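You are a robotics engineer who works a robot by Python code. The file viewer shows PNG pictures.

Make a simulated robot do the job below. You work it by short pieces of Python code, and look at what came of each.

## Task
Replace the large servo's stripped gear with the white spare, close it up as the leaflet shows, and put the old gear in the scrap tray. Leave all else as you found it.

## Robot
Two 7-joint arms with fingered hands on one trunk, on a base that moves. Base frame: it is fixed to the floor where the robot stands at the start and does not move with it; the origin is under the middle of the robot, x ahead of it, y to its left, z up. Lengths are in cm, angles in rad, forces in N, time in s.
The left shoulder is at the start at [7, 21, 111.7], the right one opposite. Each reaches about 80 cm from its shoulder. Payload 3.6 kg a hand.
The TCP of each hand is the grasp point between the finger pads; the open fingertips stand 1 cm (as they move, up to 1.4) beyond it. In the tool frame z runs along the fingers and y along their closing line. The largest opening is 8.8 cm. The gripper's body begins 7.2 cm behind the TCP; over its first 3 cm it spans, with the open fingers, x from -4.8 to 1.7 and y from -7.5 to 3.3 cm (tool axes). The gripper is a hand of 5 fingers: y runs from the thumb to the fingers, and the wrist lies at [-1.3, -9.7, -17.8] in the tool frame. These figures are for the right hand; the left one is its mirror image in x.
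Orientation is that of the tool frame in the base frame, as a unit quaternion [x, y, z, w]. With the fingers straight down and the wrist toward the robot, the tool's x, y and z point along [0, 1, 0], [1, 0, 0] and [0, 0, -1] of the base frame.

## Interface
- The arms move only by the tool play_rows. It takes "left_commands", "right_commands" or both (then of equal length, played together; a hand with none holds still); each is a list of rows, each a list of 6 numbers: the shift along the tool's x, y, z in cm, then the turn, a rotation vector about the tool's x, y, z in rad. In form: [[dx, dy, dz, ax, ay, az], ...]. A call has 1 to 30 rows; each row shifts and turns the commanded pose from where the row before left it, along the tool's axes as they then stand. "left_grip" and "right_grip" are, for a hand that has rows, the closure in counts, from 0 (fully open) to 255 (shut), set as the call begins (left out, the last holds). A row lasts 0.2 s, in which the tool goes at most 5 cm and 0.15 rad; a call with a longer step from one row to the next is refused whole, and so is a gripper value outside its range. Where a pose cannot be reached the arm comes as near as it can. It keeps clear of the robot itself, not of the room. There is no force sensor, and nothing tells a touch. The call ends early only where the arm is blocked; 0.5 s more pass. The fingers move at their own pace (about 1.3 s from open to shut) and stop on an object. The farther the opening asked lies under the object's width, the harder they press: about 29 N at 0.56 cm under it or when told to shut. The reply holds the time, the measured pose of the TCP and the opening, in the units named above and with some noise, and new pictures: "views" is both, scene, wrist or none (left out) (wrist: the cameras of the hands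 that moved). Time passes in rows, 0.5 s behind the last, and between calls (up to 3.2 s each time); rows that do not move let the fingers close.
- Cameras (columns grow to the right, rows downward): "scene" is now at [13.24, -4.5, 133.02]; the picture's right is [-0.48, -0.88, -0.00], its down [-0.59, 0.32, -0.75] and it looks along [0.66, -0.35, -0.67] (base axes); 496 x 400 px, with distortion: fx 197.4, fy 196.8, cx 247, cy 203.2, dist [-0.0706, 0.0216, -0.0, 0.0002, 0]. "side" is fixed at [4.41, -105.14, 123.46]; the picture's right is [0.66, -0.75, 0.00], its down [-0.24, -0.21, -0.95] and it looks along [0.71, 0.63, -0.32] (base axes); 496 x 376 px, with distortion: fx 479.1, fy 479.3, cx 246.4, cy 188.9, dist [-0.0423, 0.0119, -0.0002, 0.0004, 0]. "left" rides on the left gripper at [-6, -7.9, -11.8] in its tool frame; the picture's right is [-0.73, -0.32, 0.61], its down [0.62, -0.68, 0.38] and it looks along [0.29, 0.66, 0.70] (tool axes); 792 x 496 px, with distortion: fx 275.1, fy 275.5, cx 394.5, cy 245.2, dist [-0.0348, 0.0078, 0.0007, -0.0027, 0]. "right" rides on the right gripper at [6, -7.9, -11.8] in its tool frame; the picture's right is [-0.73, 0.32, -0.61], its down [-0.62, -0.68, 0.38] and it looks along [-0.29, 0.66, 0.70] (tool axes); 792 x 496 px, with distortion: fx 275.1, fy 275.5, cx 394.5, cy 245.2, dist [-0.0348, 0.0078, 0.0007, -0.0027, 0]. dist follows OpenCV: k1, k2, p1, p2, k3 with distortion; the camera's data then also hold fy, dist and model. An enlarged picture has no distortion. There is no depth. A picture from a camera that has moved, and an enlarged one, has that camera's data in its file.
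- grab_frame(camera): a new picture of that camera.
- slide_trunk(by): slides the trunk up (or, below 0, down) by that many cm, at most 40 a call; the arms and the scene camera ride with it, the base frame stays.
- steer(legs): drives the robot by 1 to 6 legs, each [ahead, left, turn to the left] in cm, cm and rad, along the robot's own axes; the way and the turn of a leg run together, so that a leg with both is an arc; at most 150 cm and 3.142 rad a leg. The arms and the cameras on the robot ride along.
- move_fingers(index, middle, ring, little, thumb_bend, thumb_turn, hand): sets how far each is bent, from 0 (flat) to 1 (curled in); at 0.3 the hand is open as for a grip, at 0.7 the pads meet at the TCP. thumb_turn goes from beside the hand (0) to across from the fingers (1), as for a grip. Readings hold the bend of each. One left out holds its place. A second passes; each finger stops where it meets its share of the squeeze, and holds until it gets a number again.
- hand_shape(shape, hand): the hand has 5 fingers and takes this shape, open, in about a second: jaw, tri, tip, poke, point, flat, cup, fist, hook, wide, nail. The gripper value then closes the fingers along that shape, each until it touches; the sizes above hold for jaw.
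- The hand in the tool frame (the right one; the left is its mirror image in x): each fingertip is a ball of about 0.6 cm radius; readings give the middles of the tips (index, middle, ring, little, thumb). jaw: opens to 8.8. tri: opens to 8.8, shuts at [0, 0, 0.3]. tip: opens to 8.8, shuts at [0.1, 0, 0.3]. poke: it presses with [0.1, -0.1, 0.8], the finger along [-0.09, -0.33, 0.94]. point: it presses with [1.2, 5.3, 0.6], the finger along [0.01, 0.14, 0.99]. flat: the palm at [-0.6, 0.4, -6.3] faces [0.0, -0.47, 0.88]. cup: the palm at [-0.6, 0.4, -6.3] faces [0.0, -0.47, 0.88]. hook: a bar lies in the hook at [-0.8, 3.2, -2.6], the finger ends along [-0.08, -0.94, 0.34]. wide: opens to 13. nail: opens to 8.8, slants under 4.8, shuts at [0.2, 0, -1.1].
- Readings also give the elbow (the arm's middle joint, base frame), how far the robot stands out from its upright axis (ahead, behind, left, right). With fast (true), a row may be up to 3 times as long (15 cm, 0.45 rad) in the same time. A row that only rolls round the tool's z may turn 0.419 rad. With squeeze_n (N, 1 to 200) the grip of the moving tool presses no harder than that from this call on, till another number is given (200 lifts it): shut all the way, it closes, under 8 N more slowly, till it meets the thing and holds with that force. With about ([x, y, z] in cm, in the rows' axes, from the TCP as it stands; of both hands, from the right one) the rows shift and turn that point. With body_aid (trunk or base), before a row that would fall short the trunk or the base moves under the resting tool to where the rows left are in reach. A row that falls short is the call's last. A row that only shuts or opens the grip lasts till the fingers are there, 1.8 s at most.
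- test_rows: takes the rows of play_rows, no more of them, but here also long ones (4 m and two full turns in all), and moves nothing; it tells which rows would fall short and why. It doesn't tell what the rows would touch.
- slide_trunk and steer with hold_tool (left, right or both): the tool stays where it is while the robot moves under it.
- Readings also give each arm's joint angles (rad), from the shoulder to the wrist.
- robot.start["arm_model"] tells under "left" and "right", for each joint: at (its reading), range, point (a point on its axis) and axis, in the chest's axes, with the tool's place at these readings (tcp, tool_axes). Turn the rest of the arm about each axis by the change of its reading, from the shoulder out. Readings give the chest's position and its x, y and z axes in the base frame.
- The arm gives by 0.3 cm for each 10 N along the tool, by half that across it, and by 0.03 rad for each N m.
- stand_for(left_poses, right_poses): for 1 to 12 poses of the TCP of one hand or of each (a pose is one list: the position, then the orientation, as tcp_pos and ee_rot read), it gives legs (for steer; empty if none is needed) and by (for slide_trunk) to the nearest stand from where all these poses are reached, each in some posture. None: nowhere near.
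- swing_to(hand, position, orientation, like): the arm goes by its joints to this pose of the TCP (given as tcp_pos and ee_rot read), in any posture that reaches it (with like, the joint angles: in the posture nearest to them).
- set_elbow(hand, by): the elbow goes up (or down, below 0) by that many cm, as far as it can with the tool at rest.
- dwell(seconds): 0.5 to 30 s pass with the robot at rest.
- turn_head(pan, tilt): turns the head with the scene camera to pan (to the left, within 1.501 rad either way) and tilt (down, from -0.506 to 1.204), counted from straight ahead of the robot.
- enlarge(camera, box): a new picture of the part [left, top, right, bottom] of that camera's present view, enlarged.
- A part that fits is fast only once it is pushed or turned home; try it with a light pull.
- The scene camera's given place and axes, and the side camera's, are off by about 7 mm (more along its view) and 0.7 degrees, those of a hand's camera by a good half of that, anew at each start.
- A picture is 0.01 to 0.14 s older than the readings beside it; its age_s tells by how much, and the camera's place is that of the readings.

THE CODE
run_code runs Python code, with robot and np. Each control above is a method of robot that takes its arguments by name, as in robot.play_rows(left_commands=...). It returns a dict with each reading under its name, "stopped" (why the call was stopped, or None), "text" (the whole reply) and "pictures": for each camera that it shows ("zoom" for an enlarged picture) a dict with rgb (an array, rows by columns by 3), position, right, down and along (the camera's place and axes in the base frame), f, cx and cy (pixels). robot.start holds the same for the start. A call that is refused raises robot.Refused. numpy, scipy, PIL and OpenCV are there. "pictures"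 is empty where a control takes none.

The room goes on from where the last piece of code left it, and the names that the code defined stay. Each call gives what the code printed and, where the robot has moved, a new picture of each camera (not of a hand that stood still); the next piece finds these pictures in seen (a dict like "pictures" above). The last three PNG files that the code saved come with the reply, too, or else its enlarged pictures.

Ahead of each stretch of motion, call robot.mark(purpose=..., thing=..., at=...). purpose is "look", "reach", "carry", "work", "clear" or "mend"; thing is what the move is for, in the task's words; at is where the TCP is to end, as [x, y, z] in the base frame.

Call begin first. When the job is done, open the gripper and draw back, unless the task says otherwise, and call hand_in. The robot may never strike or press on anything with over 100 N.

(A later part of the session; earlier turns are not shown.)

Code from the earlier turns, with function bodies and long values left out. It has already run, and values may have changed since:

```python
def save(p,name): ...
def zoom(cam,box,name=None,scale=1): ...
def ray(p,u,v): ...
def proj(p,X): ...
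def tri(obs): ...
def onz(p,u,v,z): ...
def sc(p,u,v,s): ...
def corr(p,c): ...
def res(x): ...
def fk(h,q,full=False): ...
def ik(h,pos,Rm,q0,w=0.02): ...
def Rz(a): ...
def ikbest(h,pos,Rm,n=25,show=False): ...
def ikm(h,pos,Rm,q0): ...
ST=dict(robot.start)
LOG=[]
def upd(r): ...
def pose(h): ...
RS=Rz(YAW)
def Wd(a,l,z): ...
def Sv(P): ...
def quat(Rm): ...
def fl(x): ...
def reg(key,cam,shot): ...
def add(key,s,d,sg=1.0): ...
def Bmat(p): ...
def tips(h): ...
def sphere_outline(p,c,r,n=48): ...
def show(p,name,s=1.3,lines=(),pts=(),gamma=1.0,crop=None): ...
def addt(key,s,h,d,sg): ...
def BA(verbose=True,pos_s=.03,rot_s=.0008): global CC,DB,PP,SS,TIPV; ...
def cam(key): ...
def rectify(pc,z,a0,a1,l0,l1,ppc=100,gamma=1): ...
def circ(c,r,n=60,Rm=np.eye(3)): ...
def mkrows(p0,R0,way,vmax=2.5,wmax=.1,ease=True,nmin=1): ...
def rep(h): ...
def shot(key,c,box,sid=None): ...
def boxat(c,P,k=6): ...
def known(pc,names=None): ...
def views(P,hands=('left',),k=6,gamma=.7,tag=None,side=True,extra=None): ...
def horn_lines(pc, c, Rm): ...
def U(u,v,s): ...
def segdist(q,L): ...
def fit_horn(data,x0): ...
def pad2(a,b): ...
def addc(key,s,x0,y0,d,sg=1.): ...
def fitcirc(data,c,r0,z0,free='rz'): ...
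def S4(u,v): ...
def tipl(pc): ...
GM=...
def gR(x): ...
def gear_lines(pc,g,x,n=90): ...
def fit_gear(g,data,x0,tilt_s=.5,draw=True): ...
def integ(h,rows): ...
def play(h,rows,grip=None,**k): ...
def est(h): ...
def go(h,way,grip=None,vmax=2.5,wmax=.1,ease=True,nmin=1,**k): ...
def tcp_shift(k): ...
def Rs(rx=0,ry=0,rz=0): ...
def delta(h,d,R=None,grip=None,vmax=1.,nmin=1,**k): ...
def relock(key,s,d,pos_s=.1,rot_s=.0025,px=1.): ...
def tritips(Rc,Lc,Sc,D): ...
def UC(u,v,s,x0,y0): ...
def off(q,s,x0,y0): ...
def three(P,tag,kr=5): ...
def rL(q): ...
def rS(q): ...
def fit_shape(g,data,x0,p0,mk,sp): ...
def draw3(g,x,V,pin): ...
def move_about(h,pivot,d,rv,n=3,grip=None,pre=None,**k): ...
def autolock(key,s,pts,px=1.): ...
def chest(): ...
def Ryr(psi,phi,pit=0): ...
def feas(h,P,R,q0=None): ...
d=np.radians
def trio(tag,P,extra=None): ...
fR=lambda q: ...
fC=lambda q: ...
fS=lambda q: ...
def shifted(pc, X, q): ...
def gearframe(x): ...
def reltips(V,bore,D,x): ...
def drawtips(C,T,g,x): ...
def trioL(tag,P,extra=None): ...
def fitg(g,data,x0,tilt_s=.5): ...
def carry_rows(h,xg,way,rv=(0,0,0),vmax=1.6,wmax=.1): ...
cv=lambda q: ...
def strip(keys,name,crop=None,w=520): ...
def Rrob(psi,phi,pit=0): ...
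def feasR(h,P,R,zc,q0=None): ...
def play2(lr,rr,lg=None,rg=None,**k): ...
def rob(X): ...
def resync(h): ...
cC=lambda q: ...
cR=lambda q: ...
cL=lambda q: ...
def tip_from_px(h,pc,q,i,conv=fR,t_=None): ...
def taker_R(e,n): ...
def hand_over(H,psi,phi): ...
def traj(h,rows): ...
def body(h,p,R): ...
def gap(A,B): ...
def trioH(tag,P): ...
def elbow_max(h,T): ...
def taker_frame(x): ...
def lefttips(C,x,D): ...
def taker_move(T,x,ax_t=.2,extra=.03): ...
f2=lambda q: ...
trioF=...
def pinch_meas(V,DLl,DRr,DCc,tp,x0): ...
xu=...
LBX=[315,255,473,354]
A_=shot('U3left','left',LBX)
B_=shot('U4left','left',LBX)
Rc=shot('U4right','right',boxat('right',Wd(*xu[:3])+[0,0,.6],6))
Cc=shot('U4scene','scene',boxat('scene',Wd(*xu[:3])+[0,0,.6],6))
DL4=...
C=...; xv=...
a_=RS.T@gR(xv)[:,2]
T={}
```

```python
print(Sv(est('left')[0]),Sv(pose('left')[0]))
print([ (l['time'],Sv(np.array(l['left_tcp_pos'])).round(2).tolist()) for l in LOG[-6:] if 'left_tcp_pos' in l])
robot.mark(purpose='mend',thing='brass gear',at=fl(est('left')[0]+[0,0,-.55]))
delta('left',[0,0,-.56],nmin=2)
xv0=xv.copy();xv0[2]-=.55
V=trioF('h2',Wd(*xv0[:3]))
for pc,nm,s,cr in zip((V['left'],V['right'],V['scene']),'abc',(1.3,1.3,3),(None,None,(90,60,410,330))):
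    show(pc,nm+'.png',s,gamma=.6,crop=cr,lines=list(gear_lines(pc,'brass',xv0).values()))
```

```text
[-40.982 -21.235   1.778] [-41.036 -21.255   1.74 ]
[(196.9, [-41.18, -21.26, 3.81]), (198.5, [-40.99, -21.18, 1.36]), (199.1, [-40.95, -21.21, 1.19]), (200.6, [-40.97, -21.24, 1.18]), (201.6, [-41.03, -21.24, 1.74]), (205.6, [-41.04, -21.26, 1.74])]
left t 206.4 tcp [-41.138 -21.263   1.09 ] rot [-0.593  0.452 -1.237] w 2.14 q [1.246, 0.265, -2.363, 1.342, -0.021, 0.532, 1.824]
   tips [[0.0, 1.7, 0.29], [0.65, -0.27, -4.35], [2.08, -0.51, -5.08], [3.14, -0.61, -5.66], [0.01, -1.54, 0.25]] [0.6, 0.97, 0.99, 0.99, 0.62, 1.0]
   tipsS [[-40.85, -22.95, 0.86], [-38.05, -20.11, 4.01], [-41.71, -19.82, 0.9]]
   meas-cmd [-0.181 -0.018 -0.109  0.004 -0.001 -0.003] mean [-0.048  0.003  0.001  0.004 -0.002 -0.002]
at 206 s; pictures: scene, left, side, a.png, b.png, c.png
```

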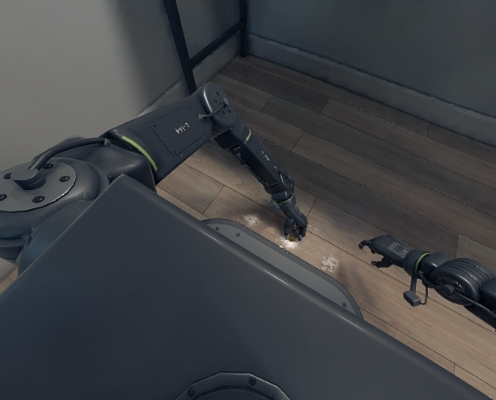

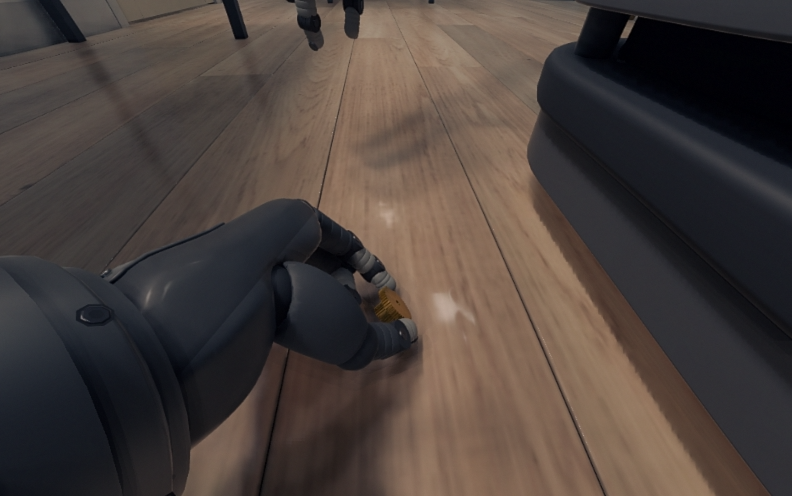

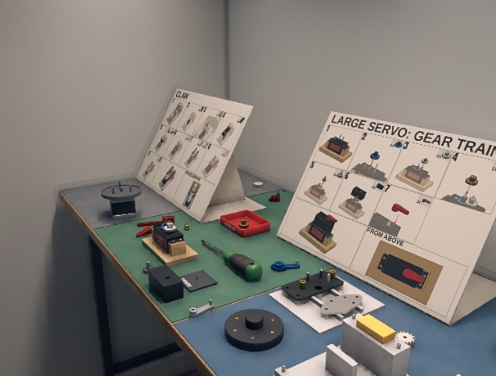

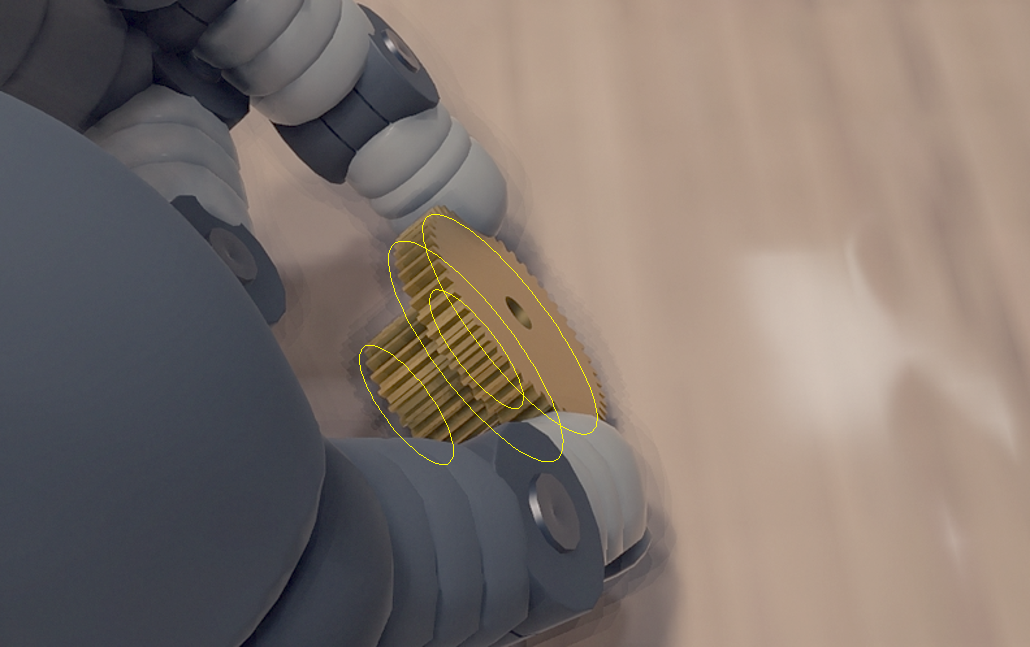

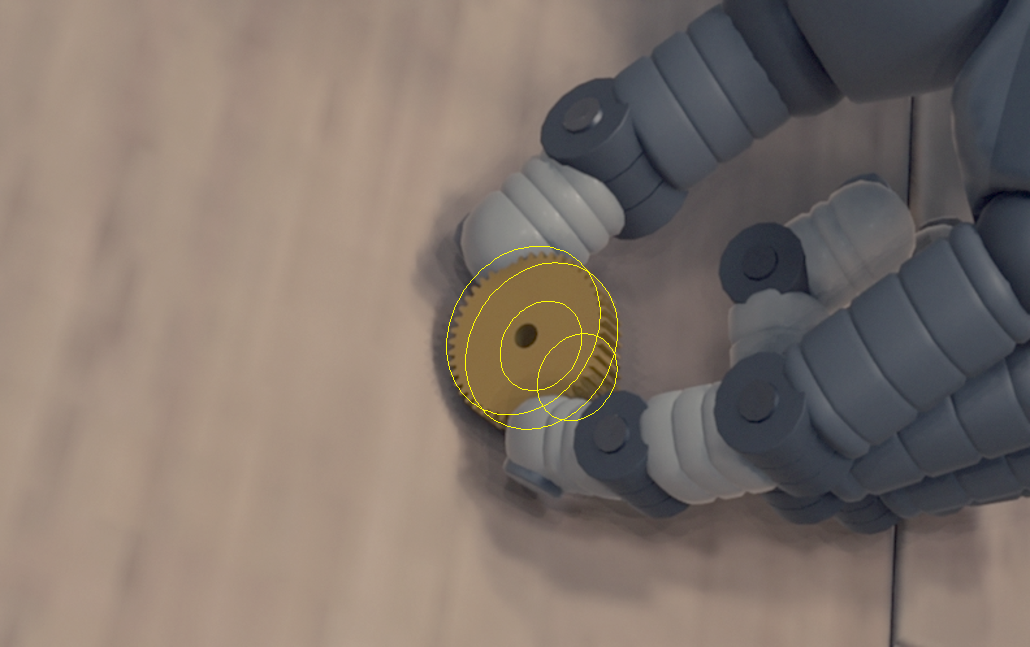

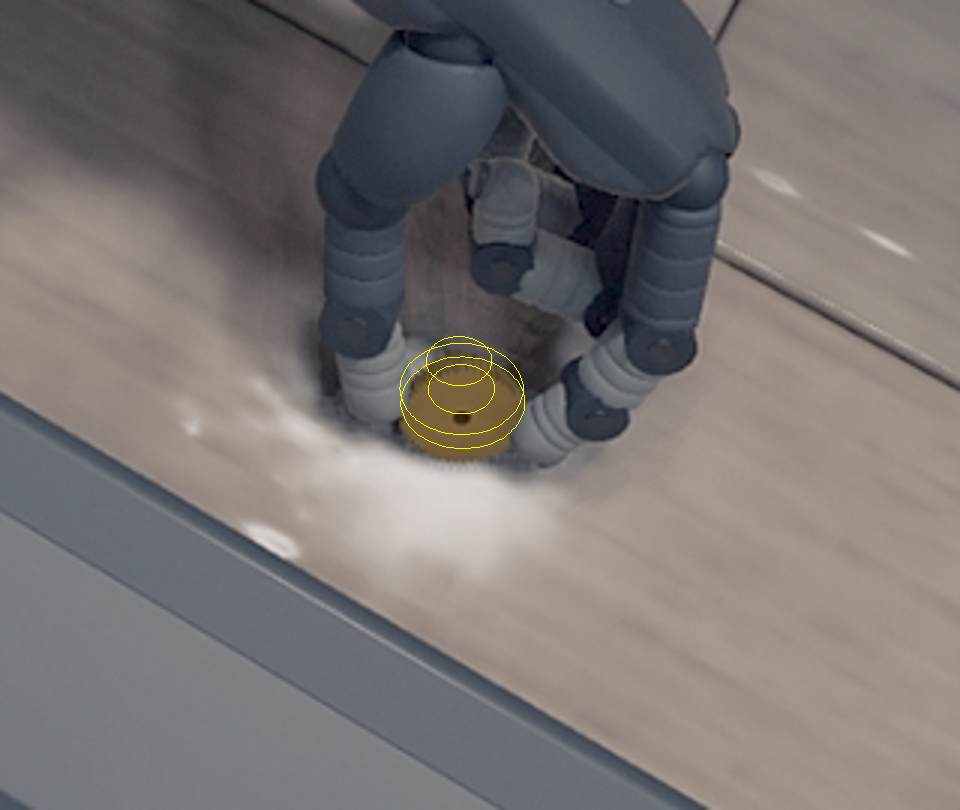

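```python
play('left',[[0,0,0,0,0,0]],grip=165)
V=trioF('h3',Wd(*xv0[:3]))
```

```text
left t 207.9 tcp [-41.119 -21.257   1.08 ] rot [-0.593  0.452 -1.237] w 3.07 q [1.246, 0.265, -2.363, 1.342, -0.021, 0.532, 1.824]
   tips [[0.02, 2.12, 0.33], [0.72, -0.37, -3.95], [2.08, -0.46, -4.71], [3.05, -0.71, -5.15], [0.06, -2.2, 0.3]] [0.56, 0.93, 0.95, 0.97, 0.57, 1.0]
   tipsS [[-40.73, -23.35, 0.81], [-38.25, -20.06, 3.65], [-41.86, -19.18, 0.82]]
   meas-cmd [-0.162 -0.013 -0.119  0.004 -0.001 -0.003] mean [-0.062  0.001 -0.014  0.004 -0.002 -0.002]
at 208 s; pictures: scene, left, side, a.png, b.png, c.png
```

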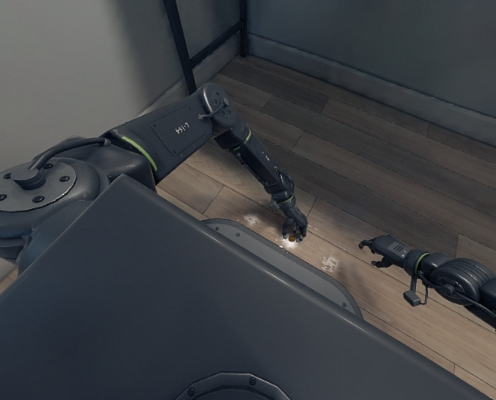

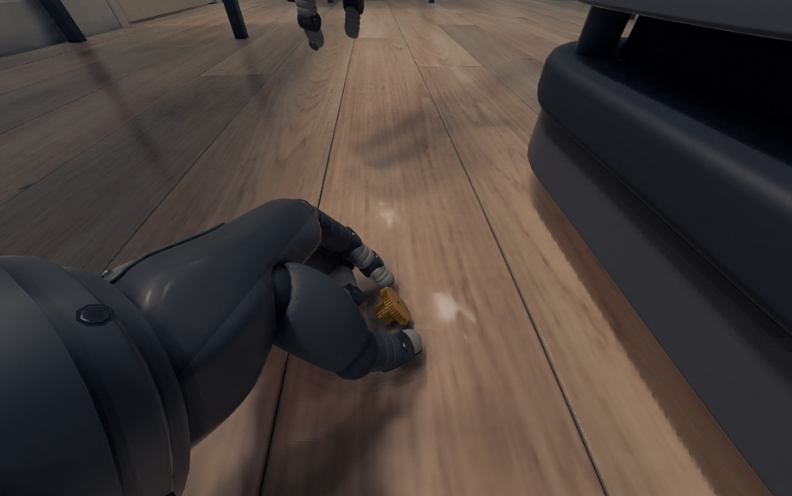

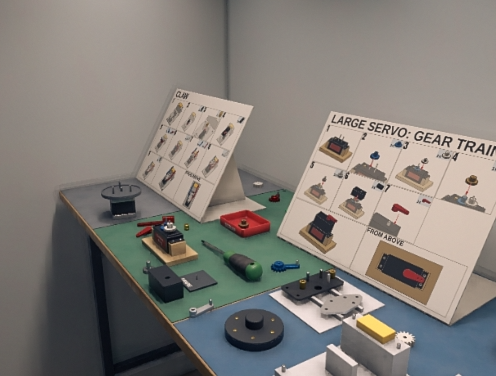

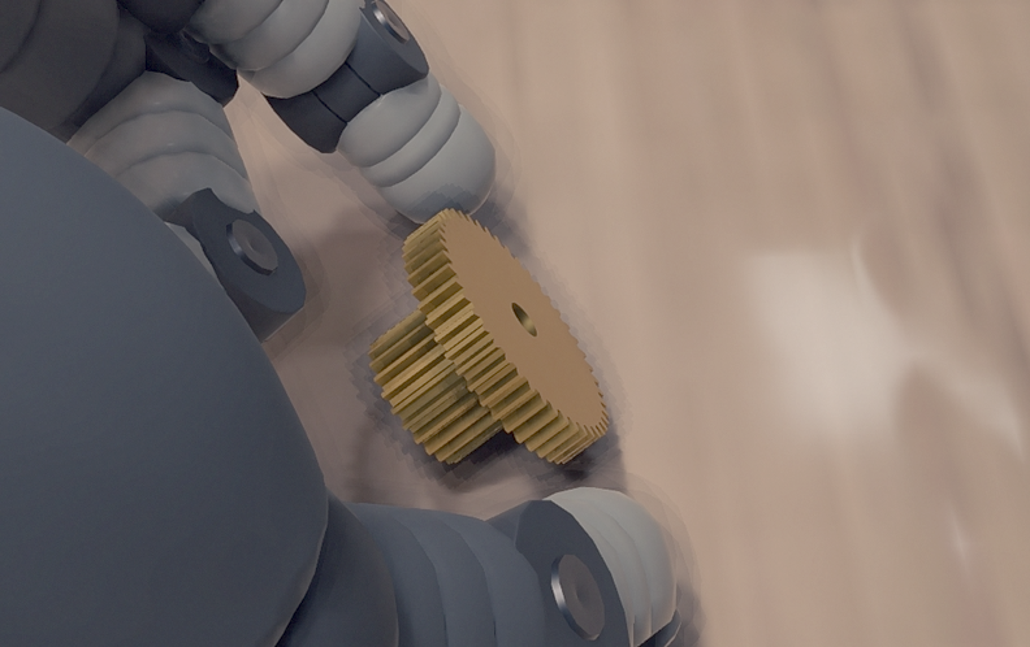

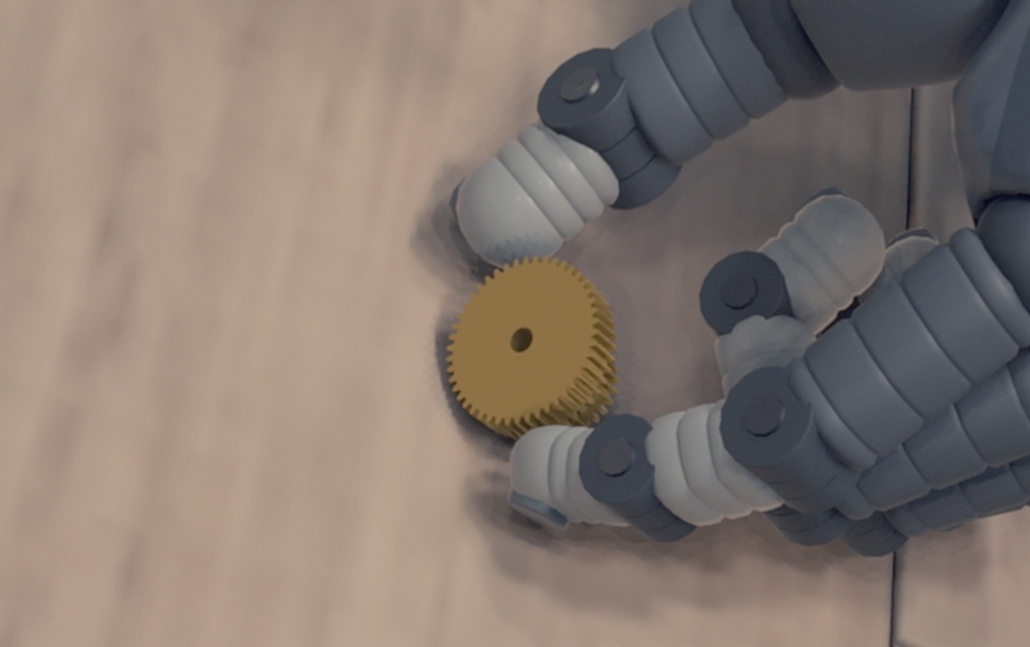

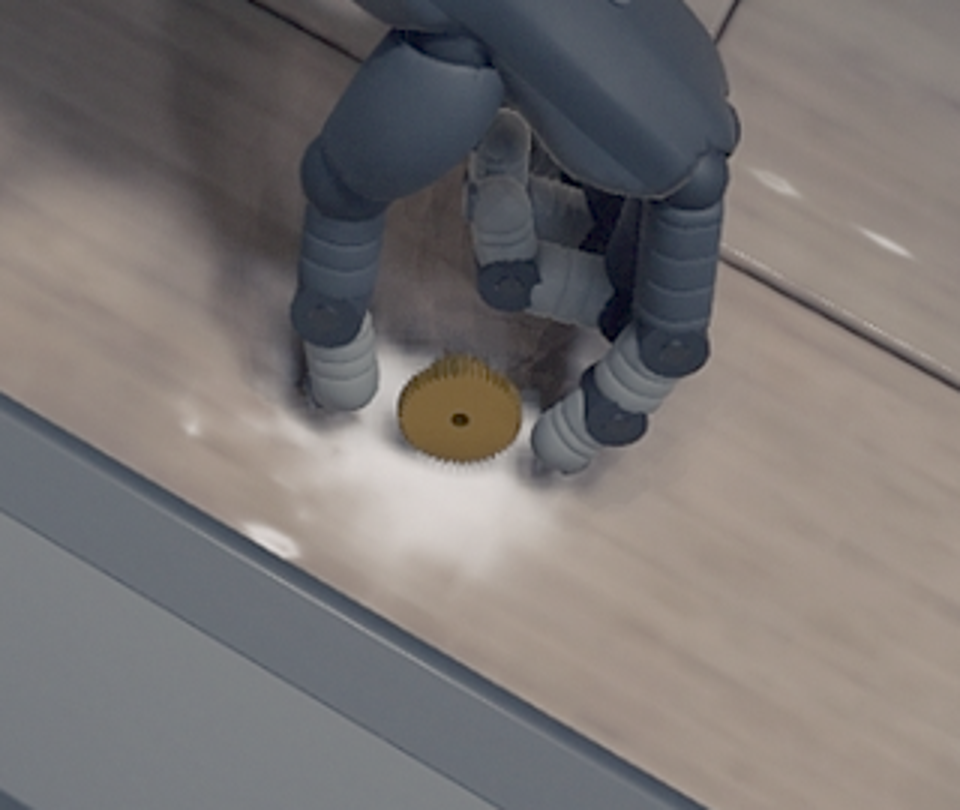

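```python
DL={'b':(524,319),'wb':[(455,210),(500,245),(545,298),(585,365),(607,420),(598,436),(460,282),(443,235)],'wt':[(405,245),(408,278),(500,425),(545,460),(563,463)],'top':[(370,352),(378,385),(410,435),(445,462)]}
DR={'b':(521,340),'wb':[(540,258),(490,278),(455,325),(448,360),(462,402),(497,424),(580,282)],'wt':[(614,340)]}
DC={'b':(460,420),'wb':[(398,418),(521,418),(460,465),(415,450),(505,450)],'wt':[(460,354)]}
xw,tw,Cw=pinch_meas(V,DL,DR,DC,{'index':[(433,160),(554,470),(562,442)],'thumb':[(591,574),(508,213),(343,375)]},xv0)
print(tw, Sv(tips('left'))[[0,4]])
```

```text
brass bottom [-41.372 -21.369   0.951] tilt [-0.743  1.976] rms 0.73 sd [0.12  0.119 0.175 0.017 0.009] 
 cam shifts [[0.04, 0.0, -0.14], [-0.1, -0.03, 0.13], [0.23, 0.11, 0.02]]
az 20.603898281886323 el -30.956731586217845
index axial,lat,up [ 0.061 -2.013 -0.103] res [0.038 0.027 0.024] | left only [ 0.114 -2.066 -0.152]
thumb axial,lat,up [0.417 2.309 0.173] res [0.02  0.021 0.024] | left only [0.44  2.258 0.1  ]
move [ 0.004 -0.156 -0.01 ]
{'index': array([-40.664, -23.254,   0.831]), 'thumb': array([-41.767, -19.051,   0.885])} [[-40.727 -23.349   0.807]
 [-41.862 -19.181   0.819]]
at 208 s; pictures: a.png, b.png, c.png
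```

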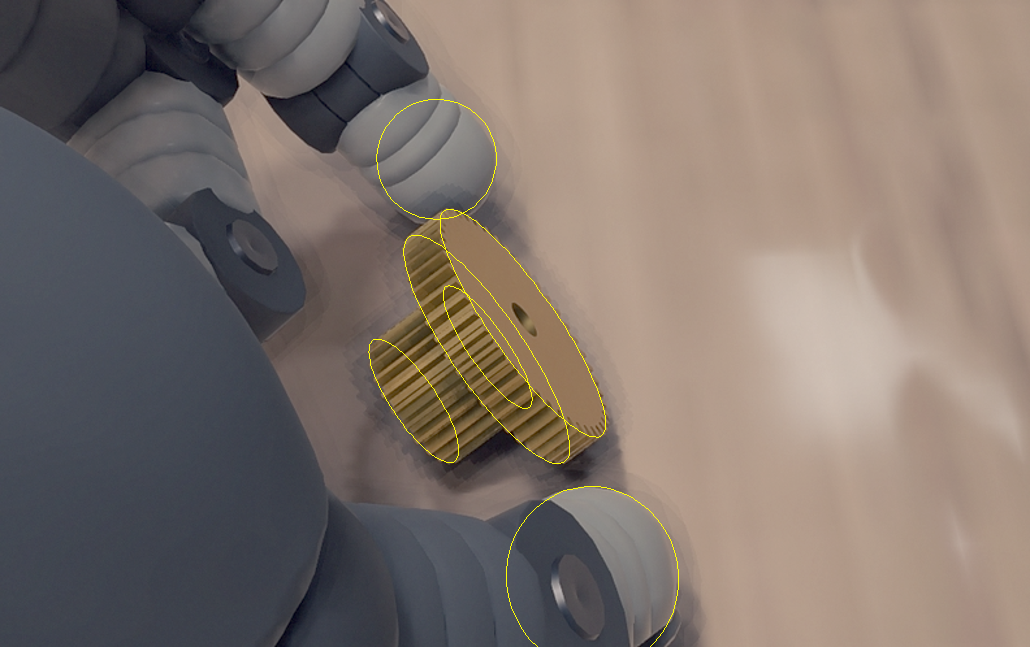

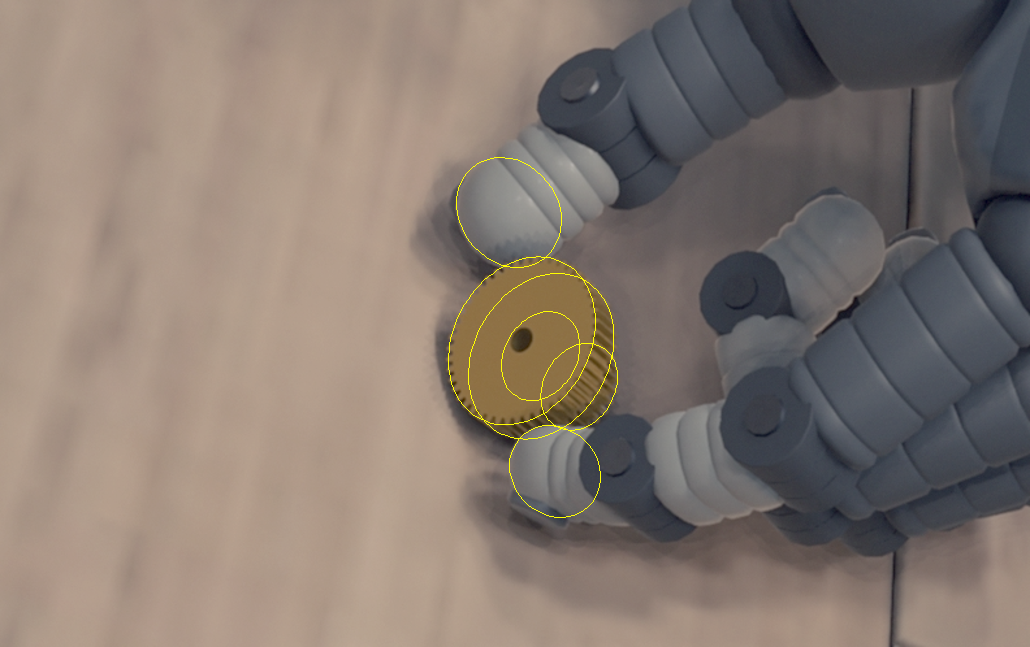

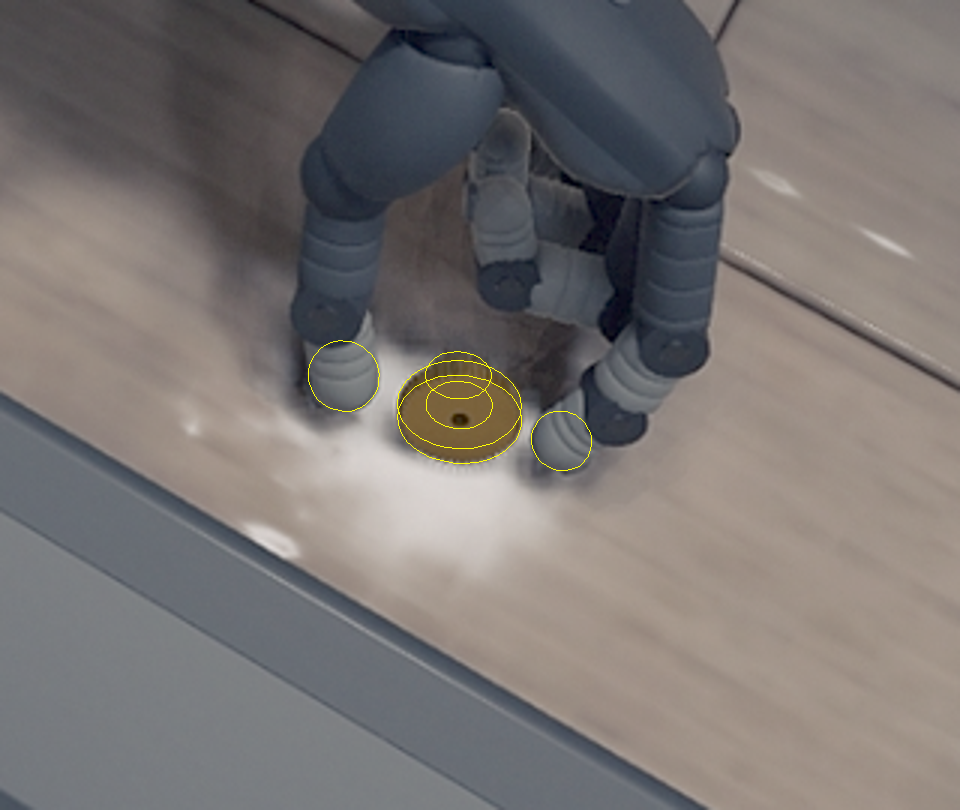

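```python
pv=Wd(*(xw[:3]+gearframe(xw)@[.2,0,0]))
move_about('left',pv,[0,0,0],[0,0,d(5.5)],n=3)
V=trioF('h4',Wd(*xv0[:3]))
```

```text
left t 208.9 tcp [-41.107 -21.264   1.08 ] rot [-0.605  0.42  -1.148] w 3.07 q [1.236, 0.312, -2.34, 1.4, 0.005, 0.443, 1.827]
   tips [[0.02, 2.12, 0.33], [0.72, -0.37, -3.95], [2.16, -0.58, -4.76], [3.05, -0.71, -5.15], [0.06, -2.2, 0.3]] [0.56, 0.93, 0.95, 0.97, 0.57, 1.0]
   tipsS [[-40.52, -23.31, 0.8], [-38.36, -19.82, 3.66], [-42.04, -19.26, 0.82]]
   meas-cmd [-0.144 -0.029 -0.119  0.006 -0.002 -0.006] mean [-0.08  -0.002 -0.029  0.004 -0.002 -0.003]
at 209 s; pictures: scene, left, side, a.png, b.png, c.png
```

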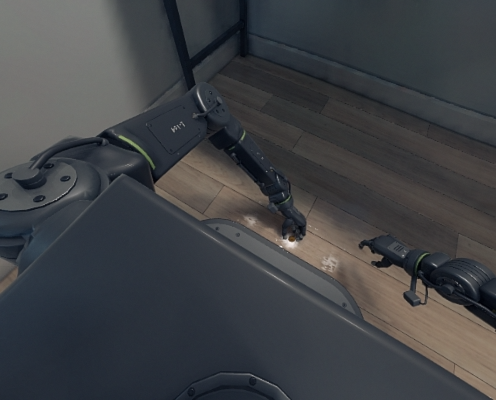

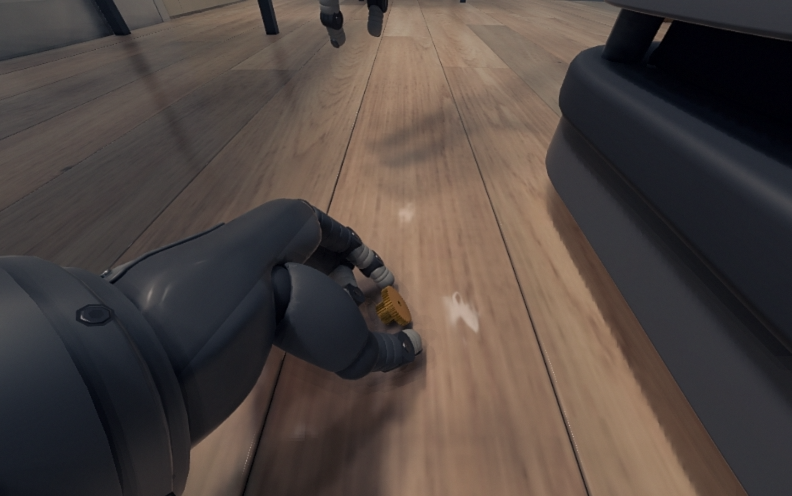

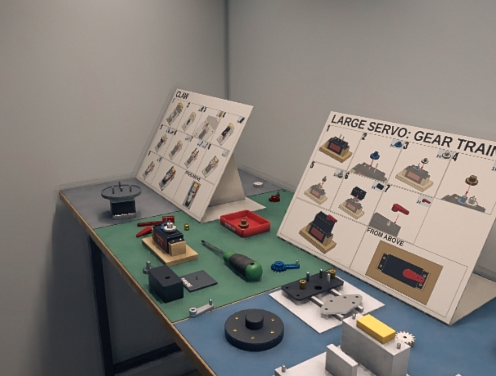

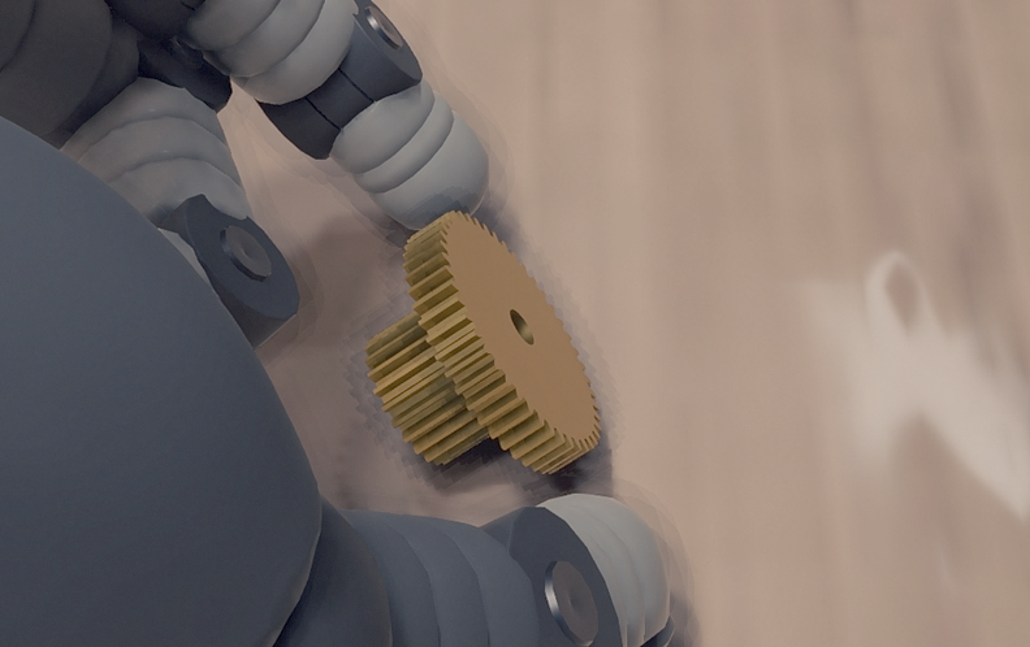

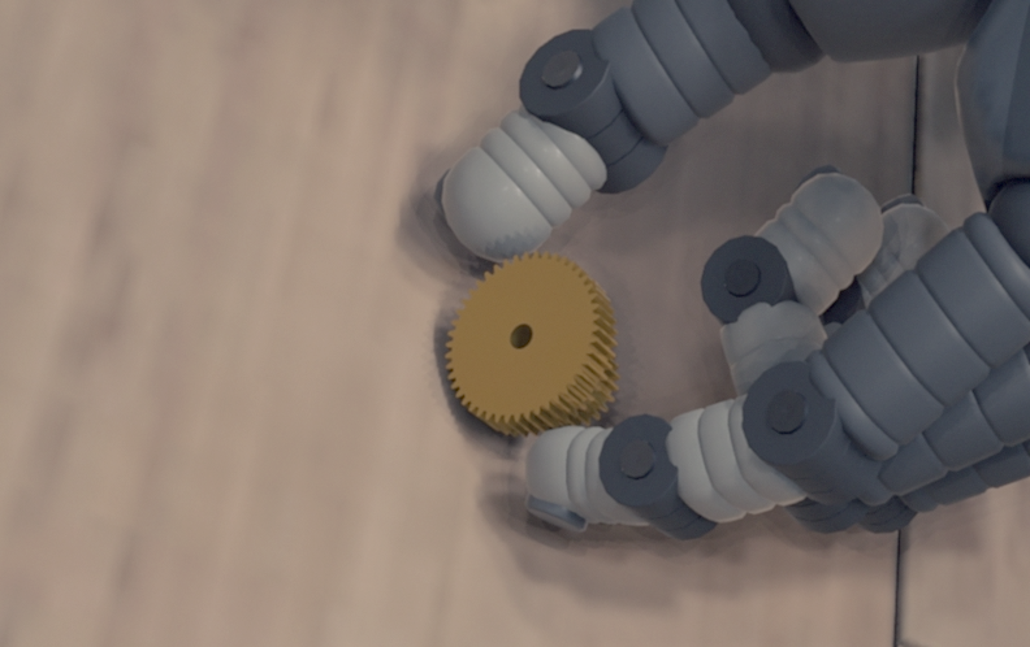

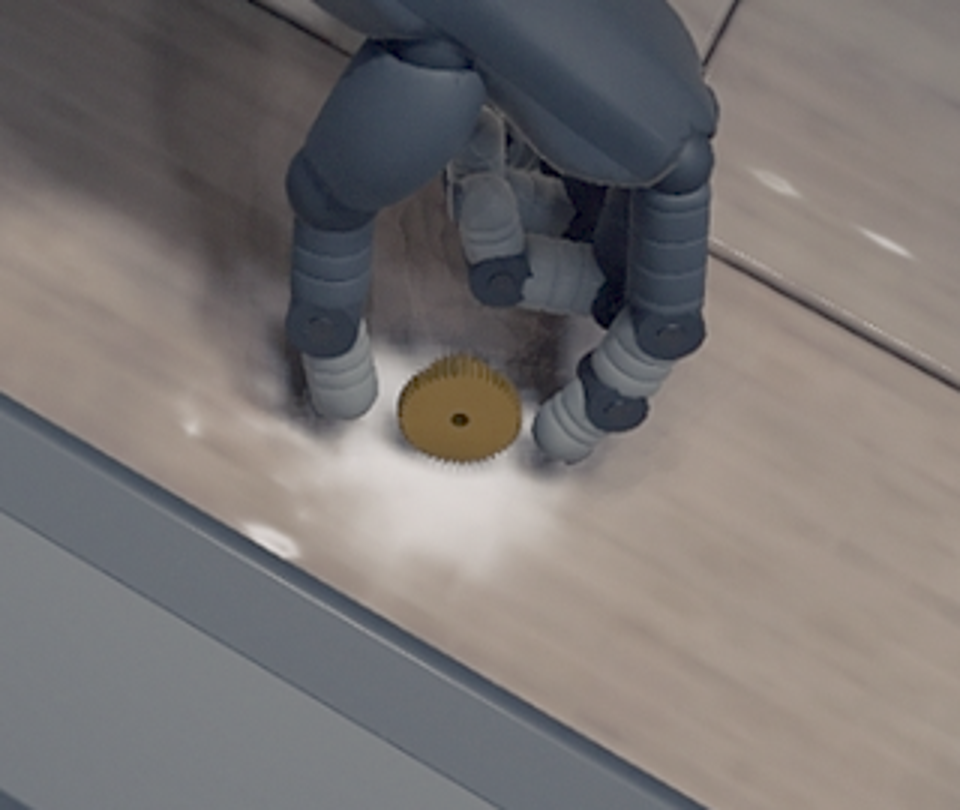

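```python
DL={'b':(522,327),'wb':[(457,212),(500,243),(545,305),(583,375),(599,425),(590,447),(458,290),(444,240)],'wt':[(405,250),(408,285),(497,440),(530,468),(550,474)],'top':[(367,355),(375,388),(405,438),(440,464)]}
DR={'b':(521,336),'wb':[(540,253),(490,274),(455,321),(447,356),(462,398),(497,420),(580,274)],'wt':[(616,335)]}
xw,tw,Cw=pinch_meas(V,DL,DR,DC,{'index':[(428,166),(571,471),(564,432)],'thumb':[(583,580),(496,206),(342,385)]},xw)
```

```text
brass bottom [-41.36  -21.305   0.89 ] tilt [-0.764  1.965] rms 0.74 sd [0.123 0.122 0.169 0.016 0.01 ] 
 cam shifts [[0.05, 0.0, -0.12], [-0.11, -0.05, 0.12], [0.23, 0.18, 0.01]]
az 21.23096808180272 el -30.806851020776676
index axial,lat,up [ 0.22  -2.035 -0.007] res [0.031 0.019 0.028] | left only [ 0.257 -2.053 -0.02 ]
thumb axial,lat,up [0.298 2.302 0.075] res [0.019 0.008 0.016] | left only [0.304 2.281 0.075]
move [-0.015 -0.149  0.001]
at 209 s; pictures: a.png, b.png, c.png
```

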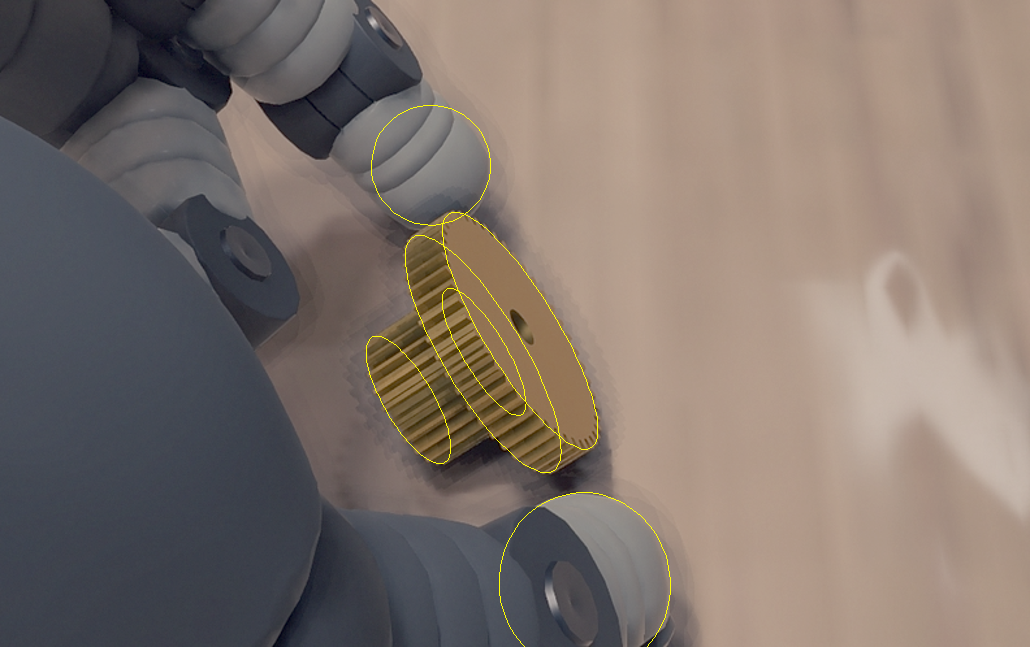

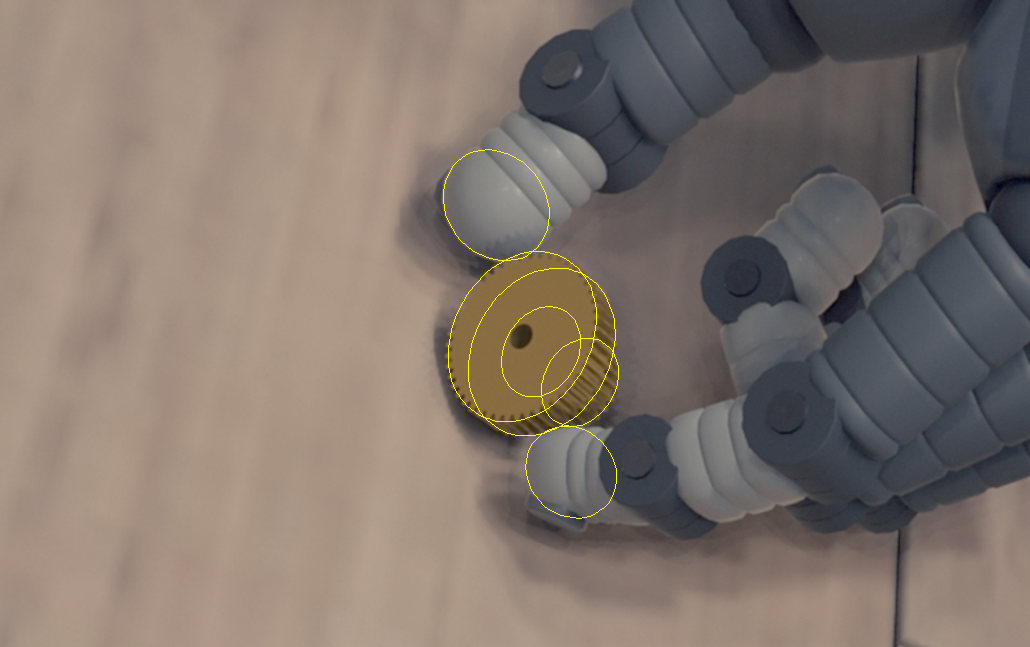

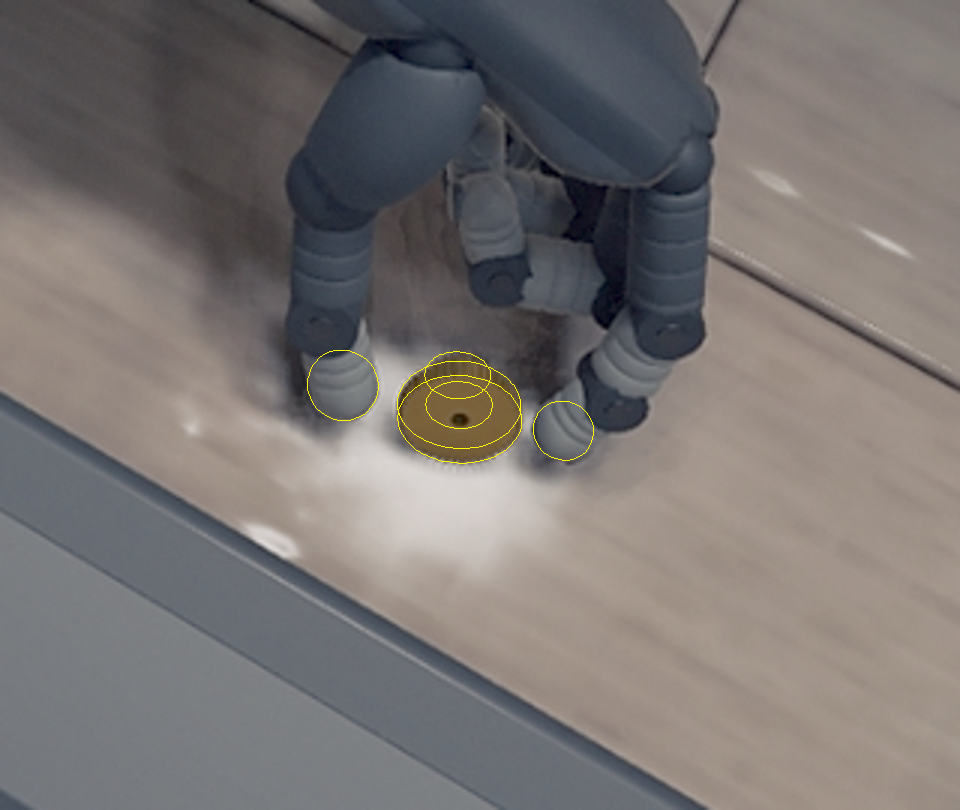

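```python
play('left',[[0,0,0,0,0,0]],grip=255,squeeze_n=3)
V=trioF('h5',Wd(*xv0[:3]))
```

```text
left t 210.1 tcp [-41.114 -21.277   1.09 ] rot [-0.606  0.421 -1.145] w 1.57 q [1.234, 0.312, -2.339, 1.4, 0.005, 0.443, 1.827]
   tips [[-0.05, 1.61, 0.43], [0.73, -0.29, -4.36], [2.1, -0.58, -5.05], [2.97, -0.76, -5.54], [-0.03, -1.53, 0.29]] [0.6, 0.95, 0.98, 0.99, 0.63, 1.0]
   tipsS [[-40.82, -22.89, 0.78], [-38.09, -19.8, 3.97], [-41.87, -19.93, 0.9]]
   meas-cmd [-0.151 -0.041 -0.109  0.006  0.    -0.004] mean [-0.095 -0.006 -0.04   0.005 -0.002 -0.003]
at 210 s; pictures: scene, left, side, a.png, b.png, c.png
```

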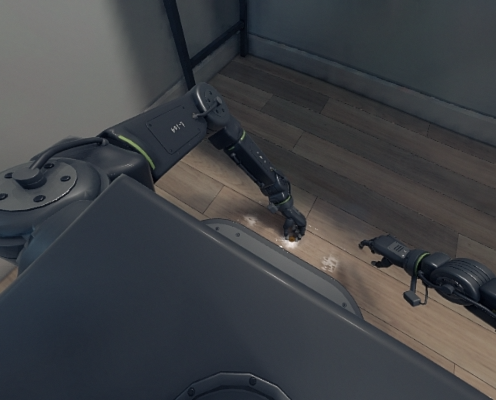

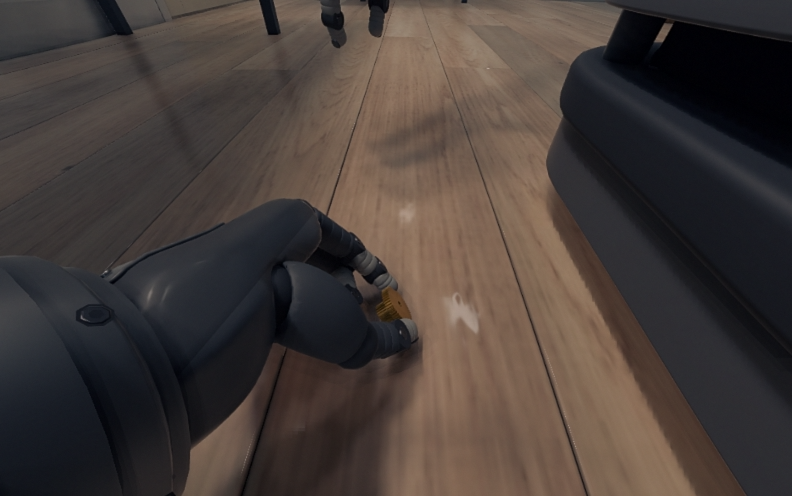

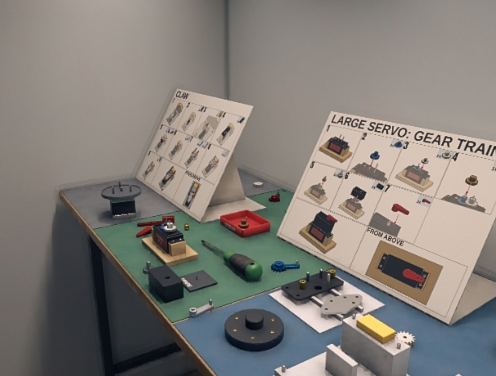

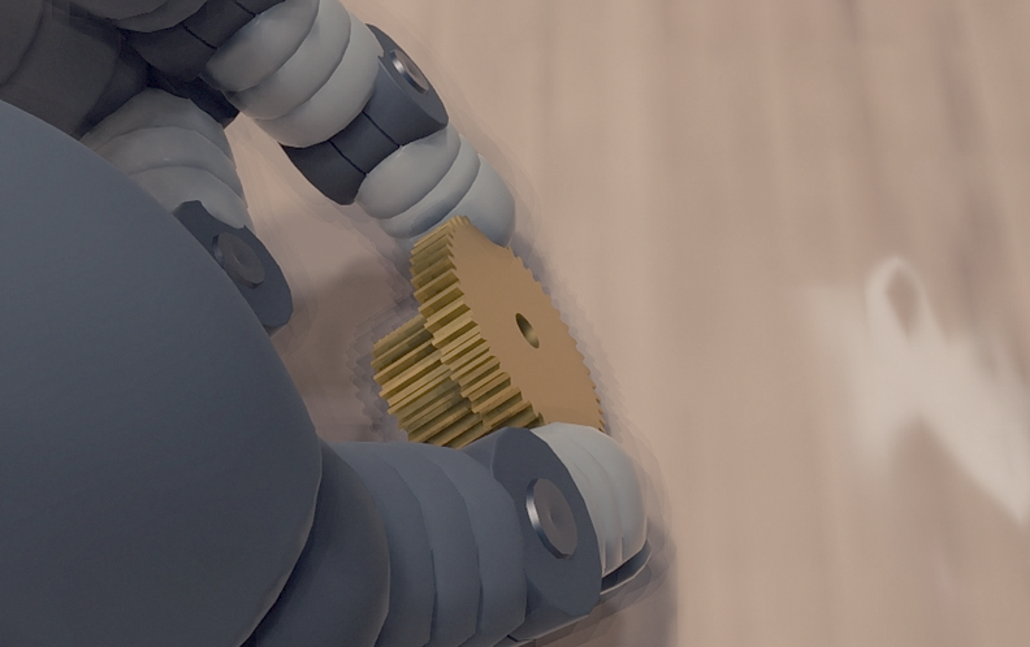

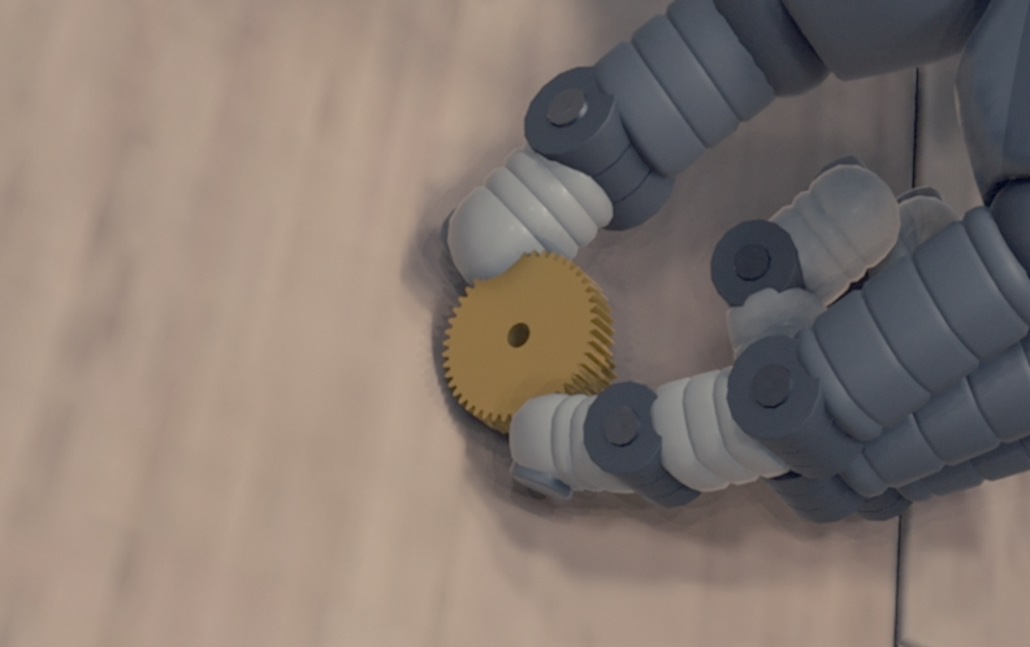

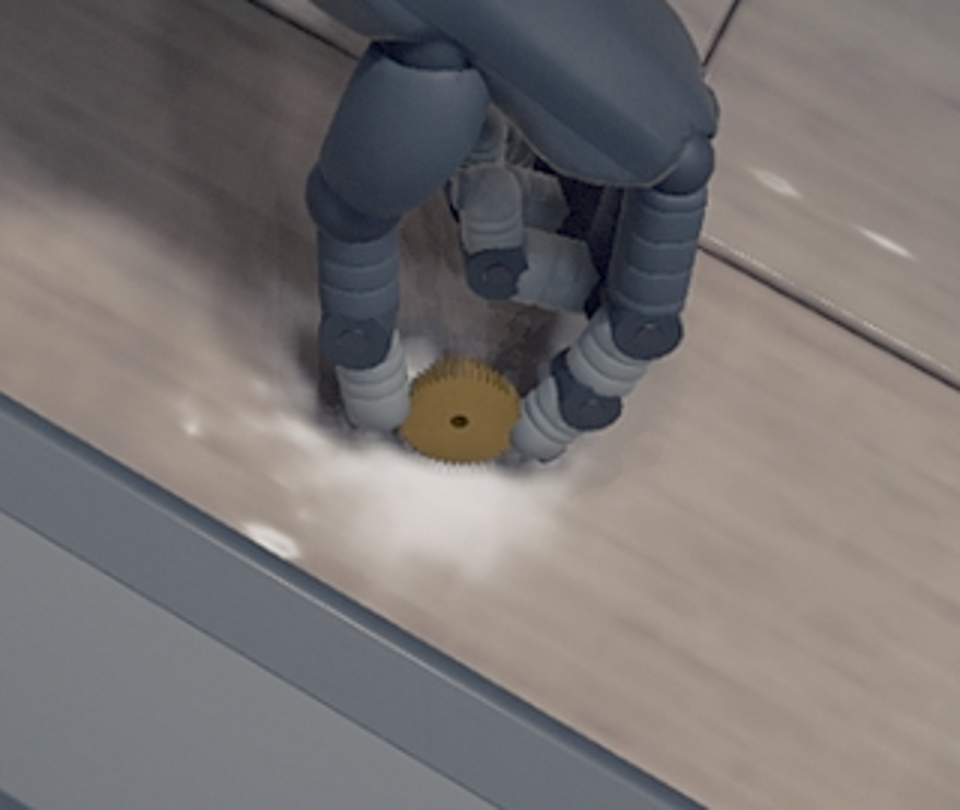

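```python
robot.mark(purpose='mend',thing='brass gear',at=fl(est('left')[0]+[0,0,1.]))
delta('left',[0,0,1.0],nmin=3)
x1=xw.copy();x1[2]+=.95
V=trioF('h6',Wd(*x1[:3]))
```

```text
left t 211.1 tcp [-41.046 -21.071   2.21 ] rot [-0.605  0.42  -1.148] w 1.81 q [1.264, 0.325, -2.346, 1.44, 0.007, 0.431, 1.838]
   tips [[-0.05, 1.61, 0.43], [0.62, -0.3, -4.37], [2.12, -0.48, -5.15], [3.08, -0.61, -5.57], [-0.03, -1.48, 0.18]] [0.6, 0.97, 0.99, 1.0, 0.61, 1.0]
   tipsS [[-40.76, -22.68, 1.9], [-38.1, -19.62, 5.17], [-41.71, -19.74, 2.1]]
   meas-cmd [-0.085  0.16   0.011  0.006 -0.002 -0.006] mean [-0.101  0.012 -0.052  0.005 -0.002 -0.004]
at 211 s; pictures: scene, left, side, a.png, b.png, c.png
```

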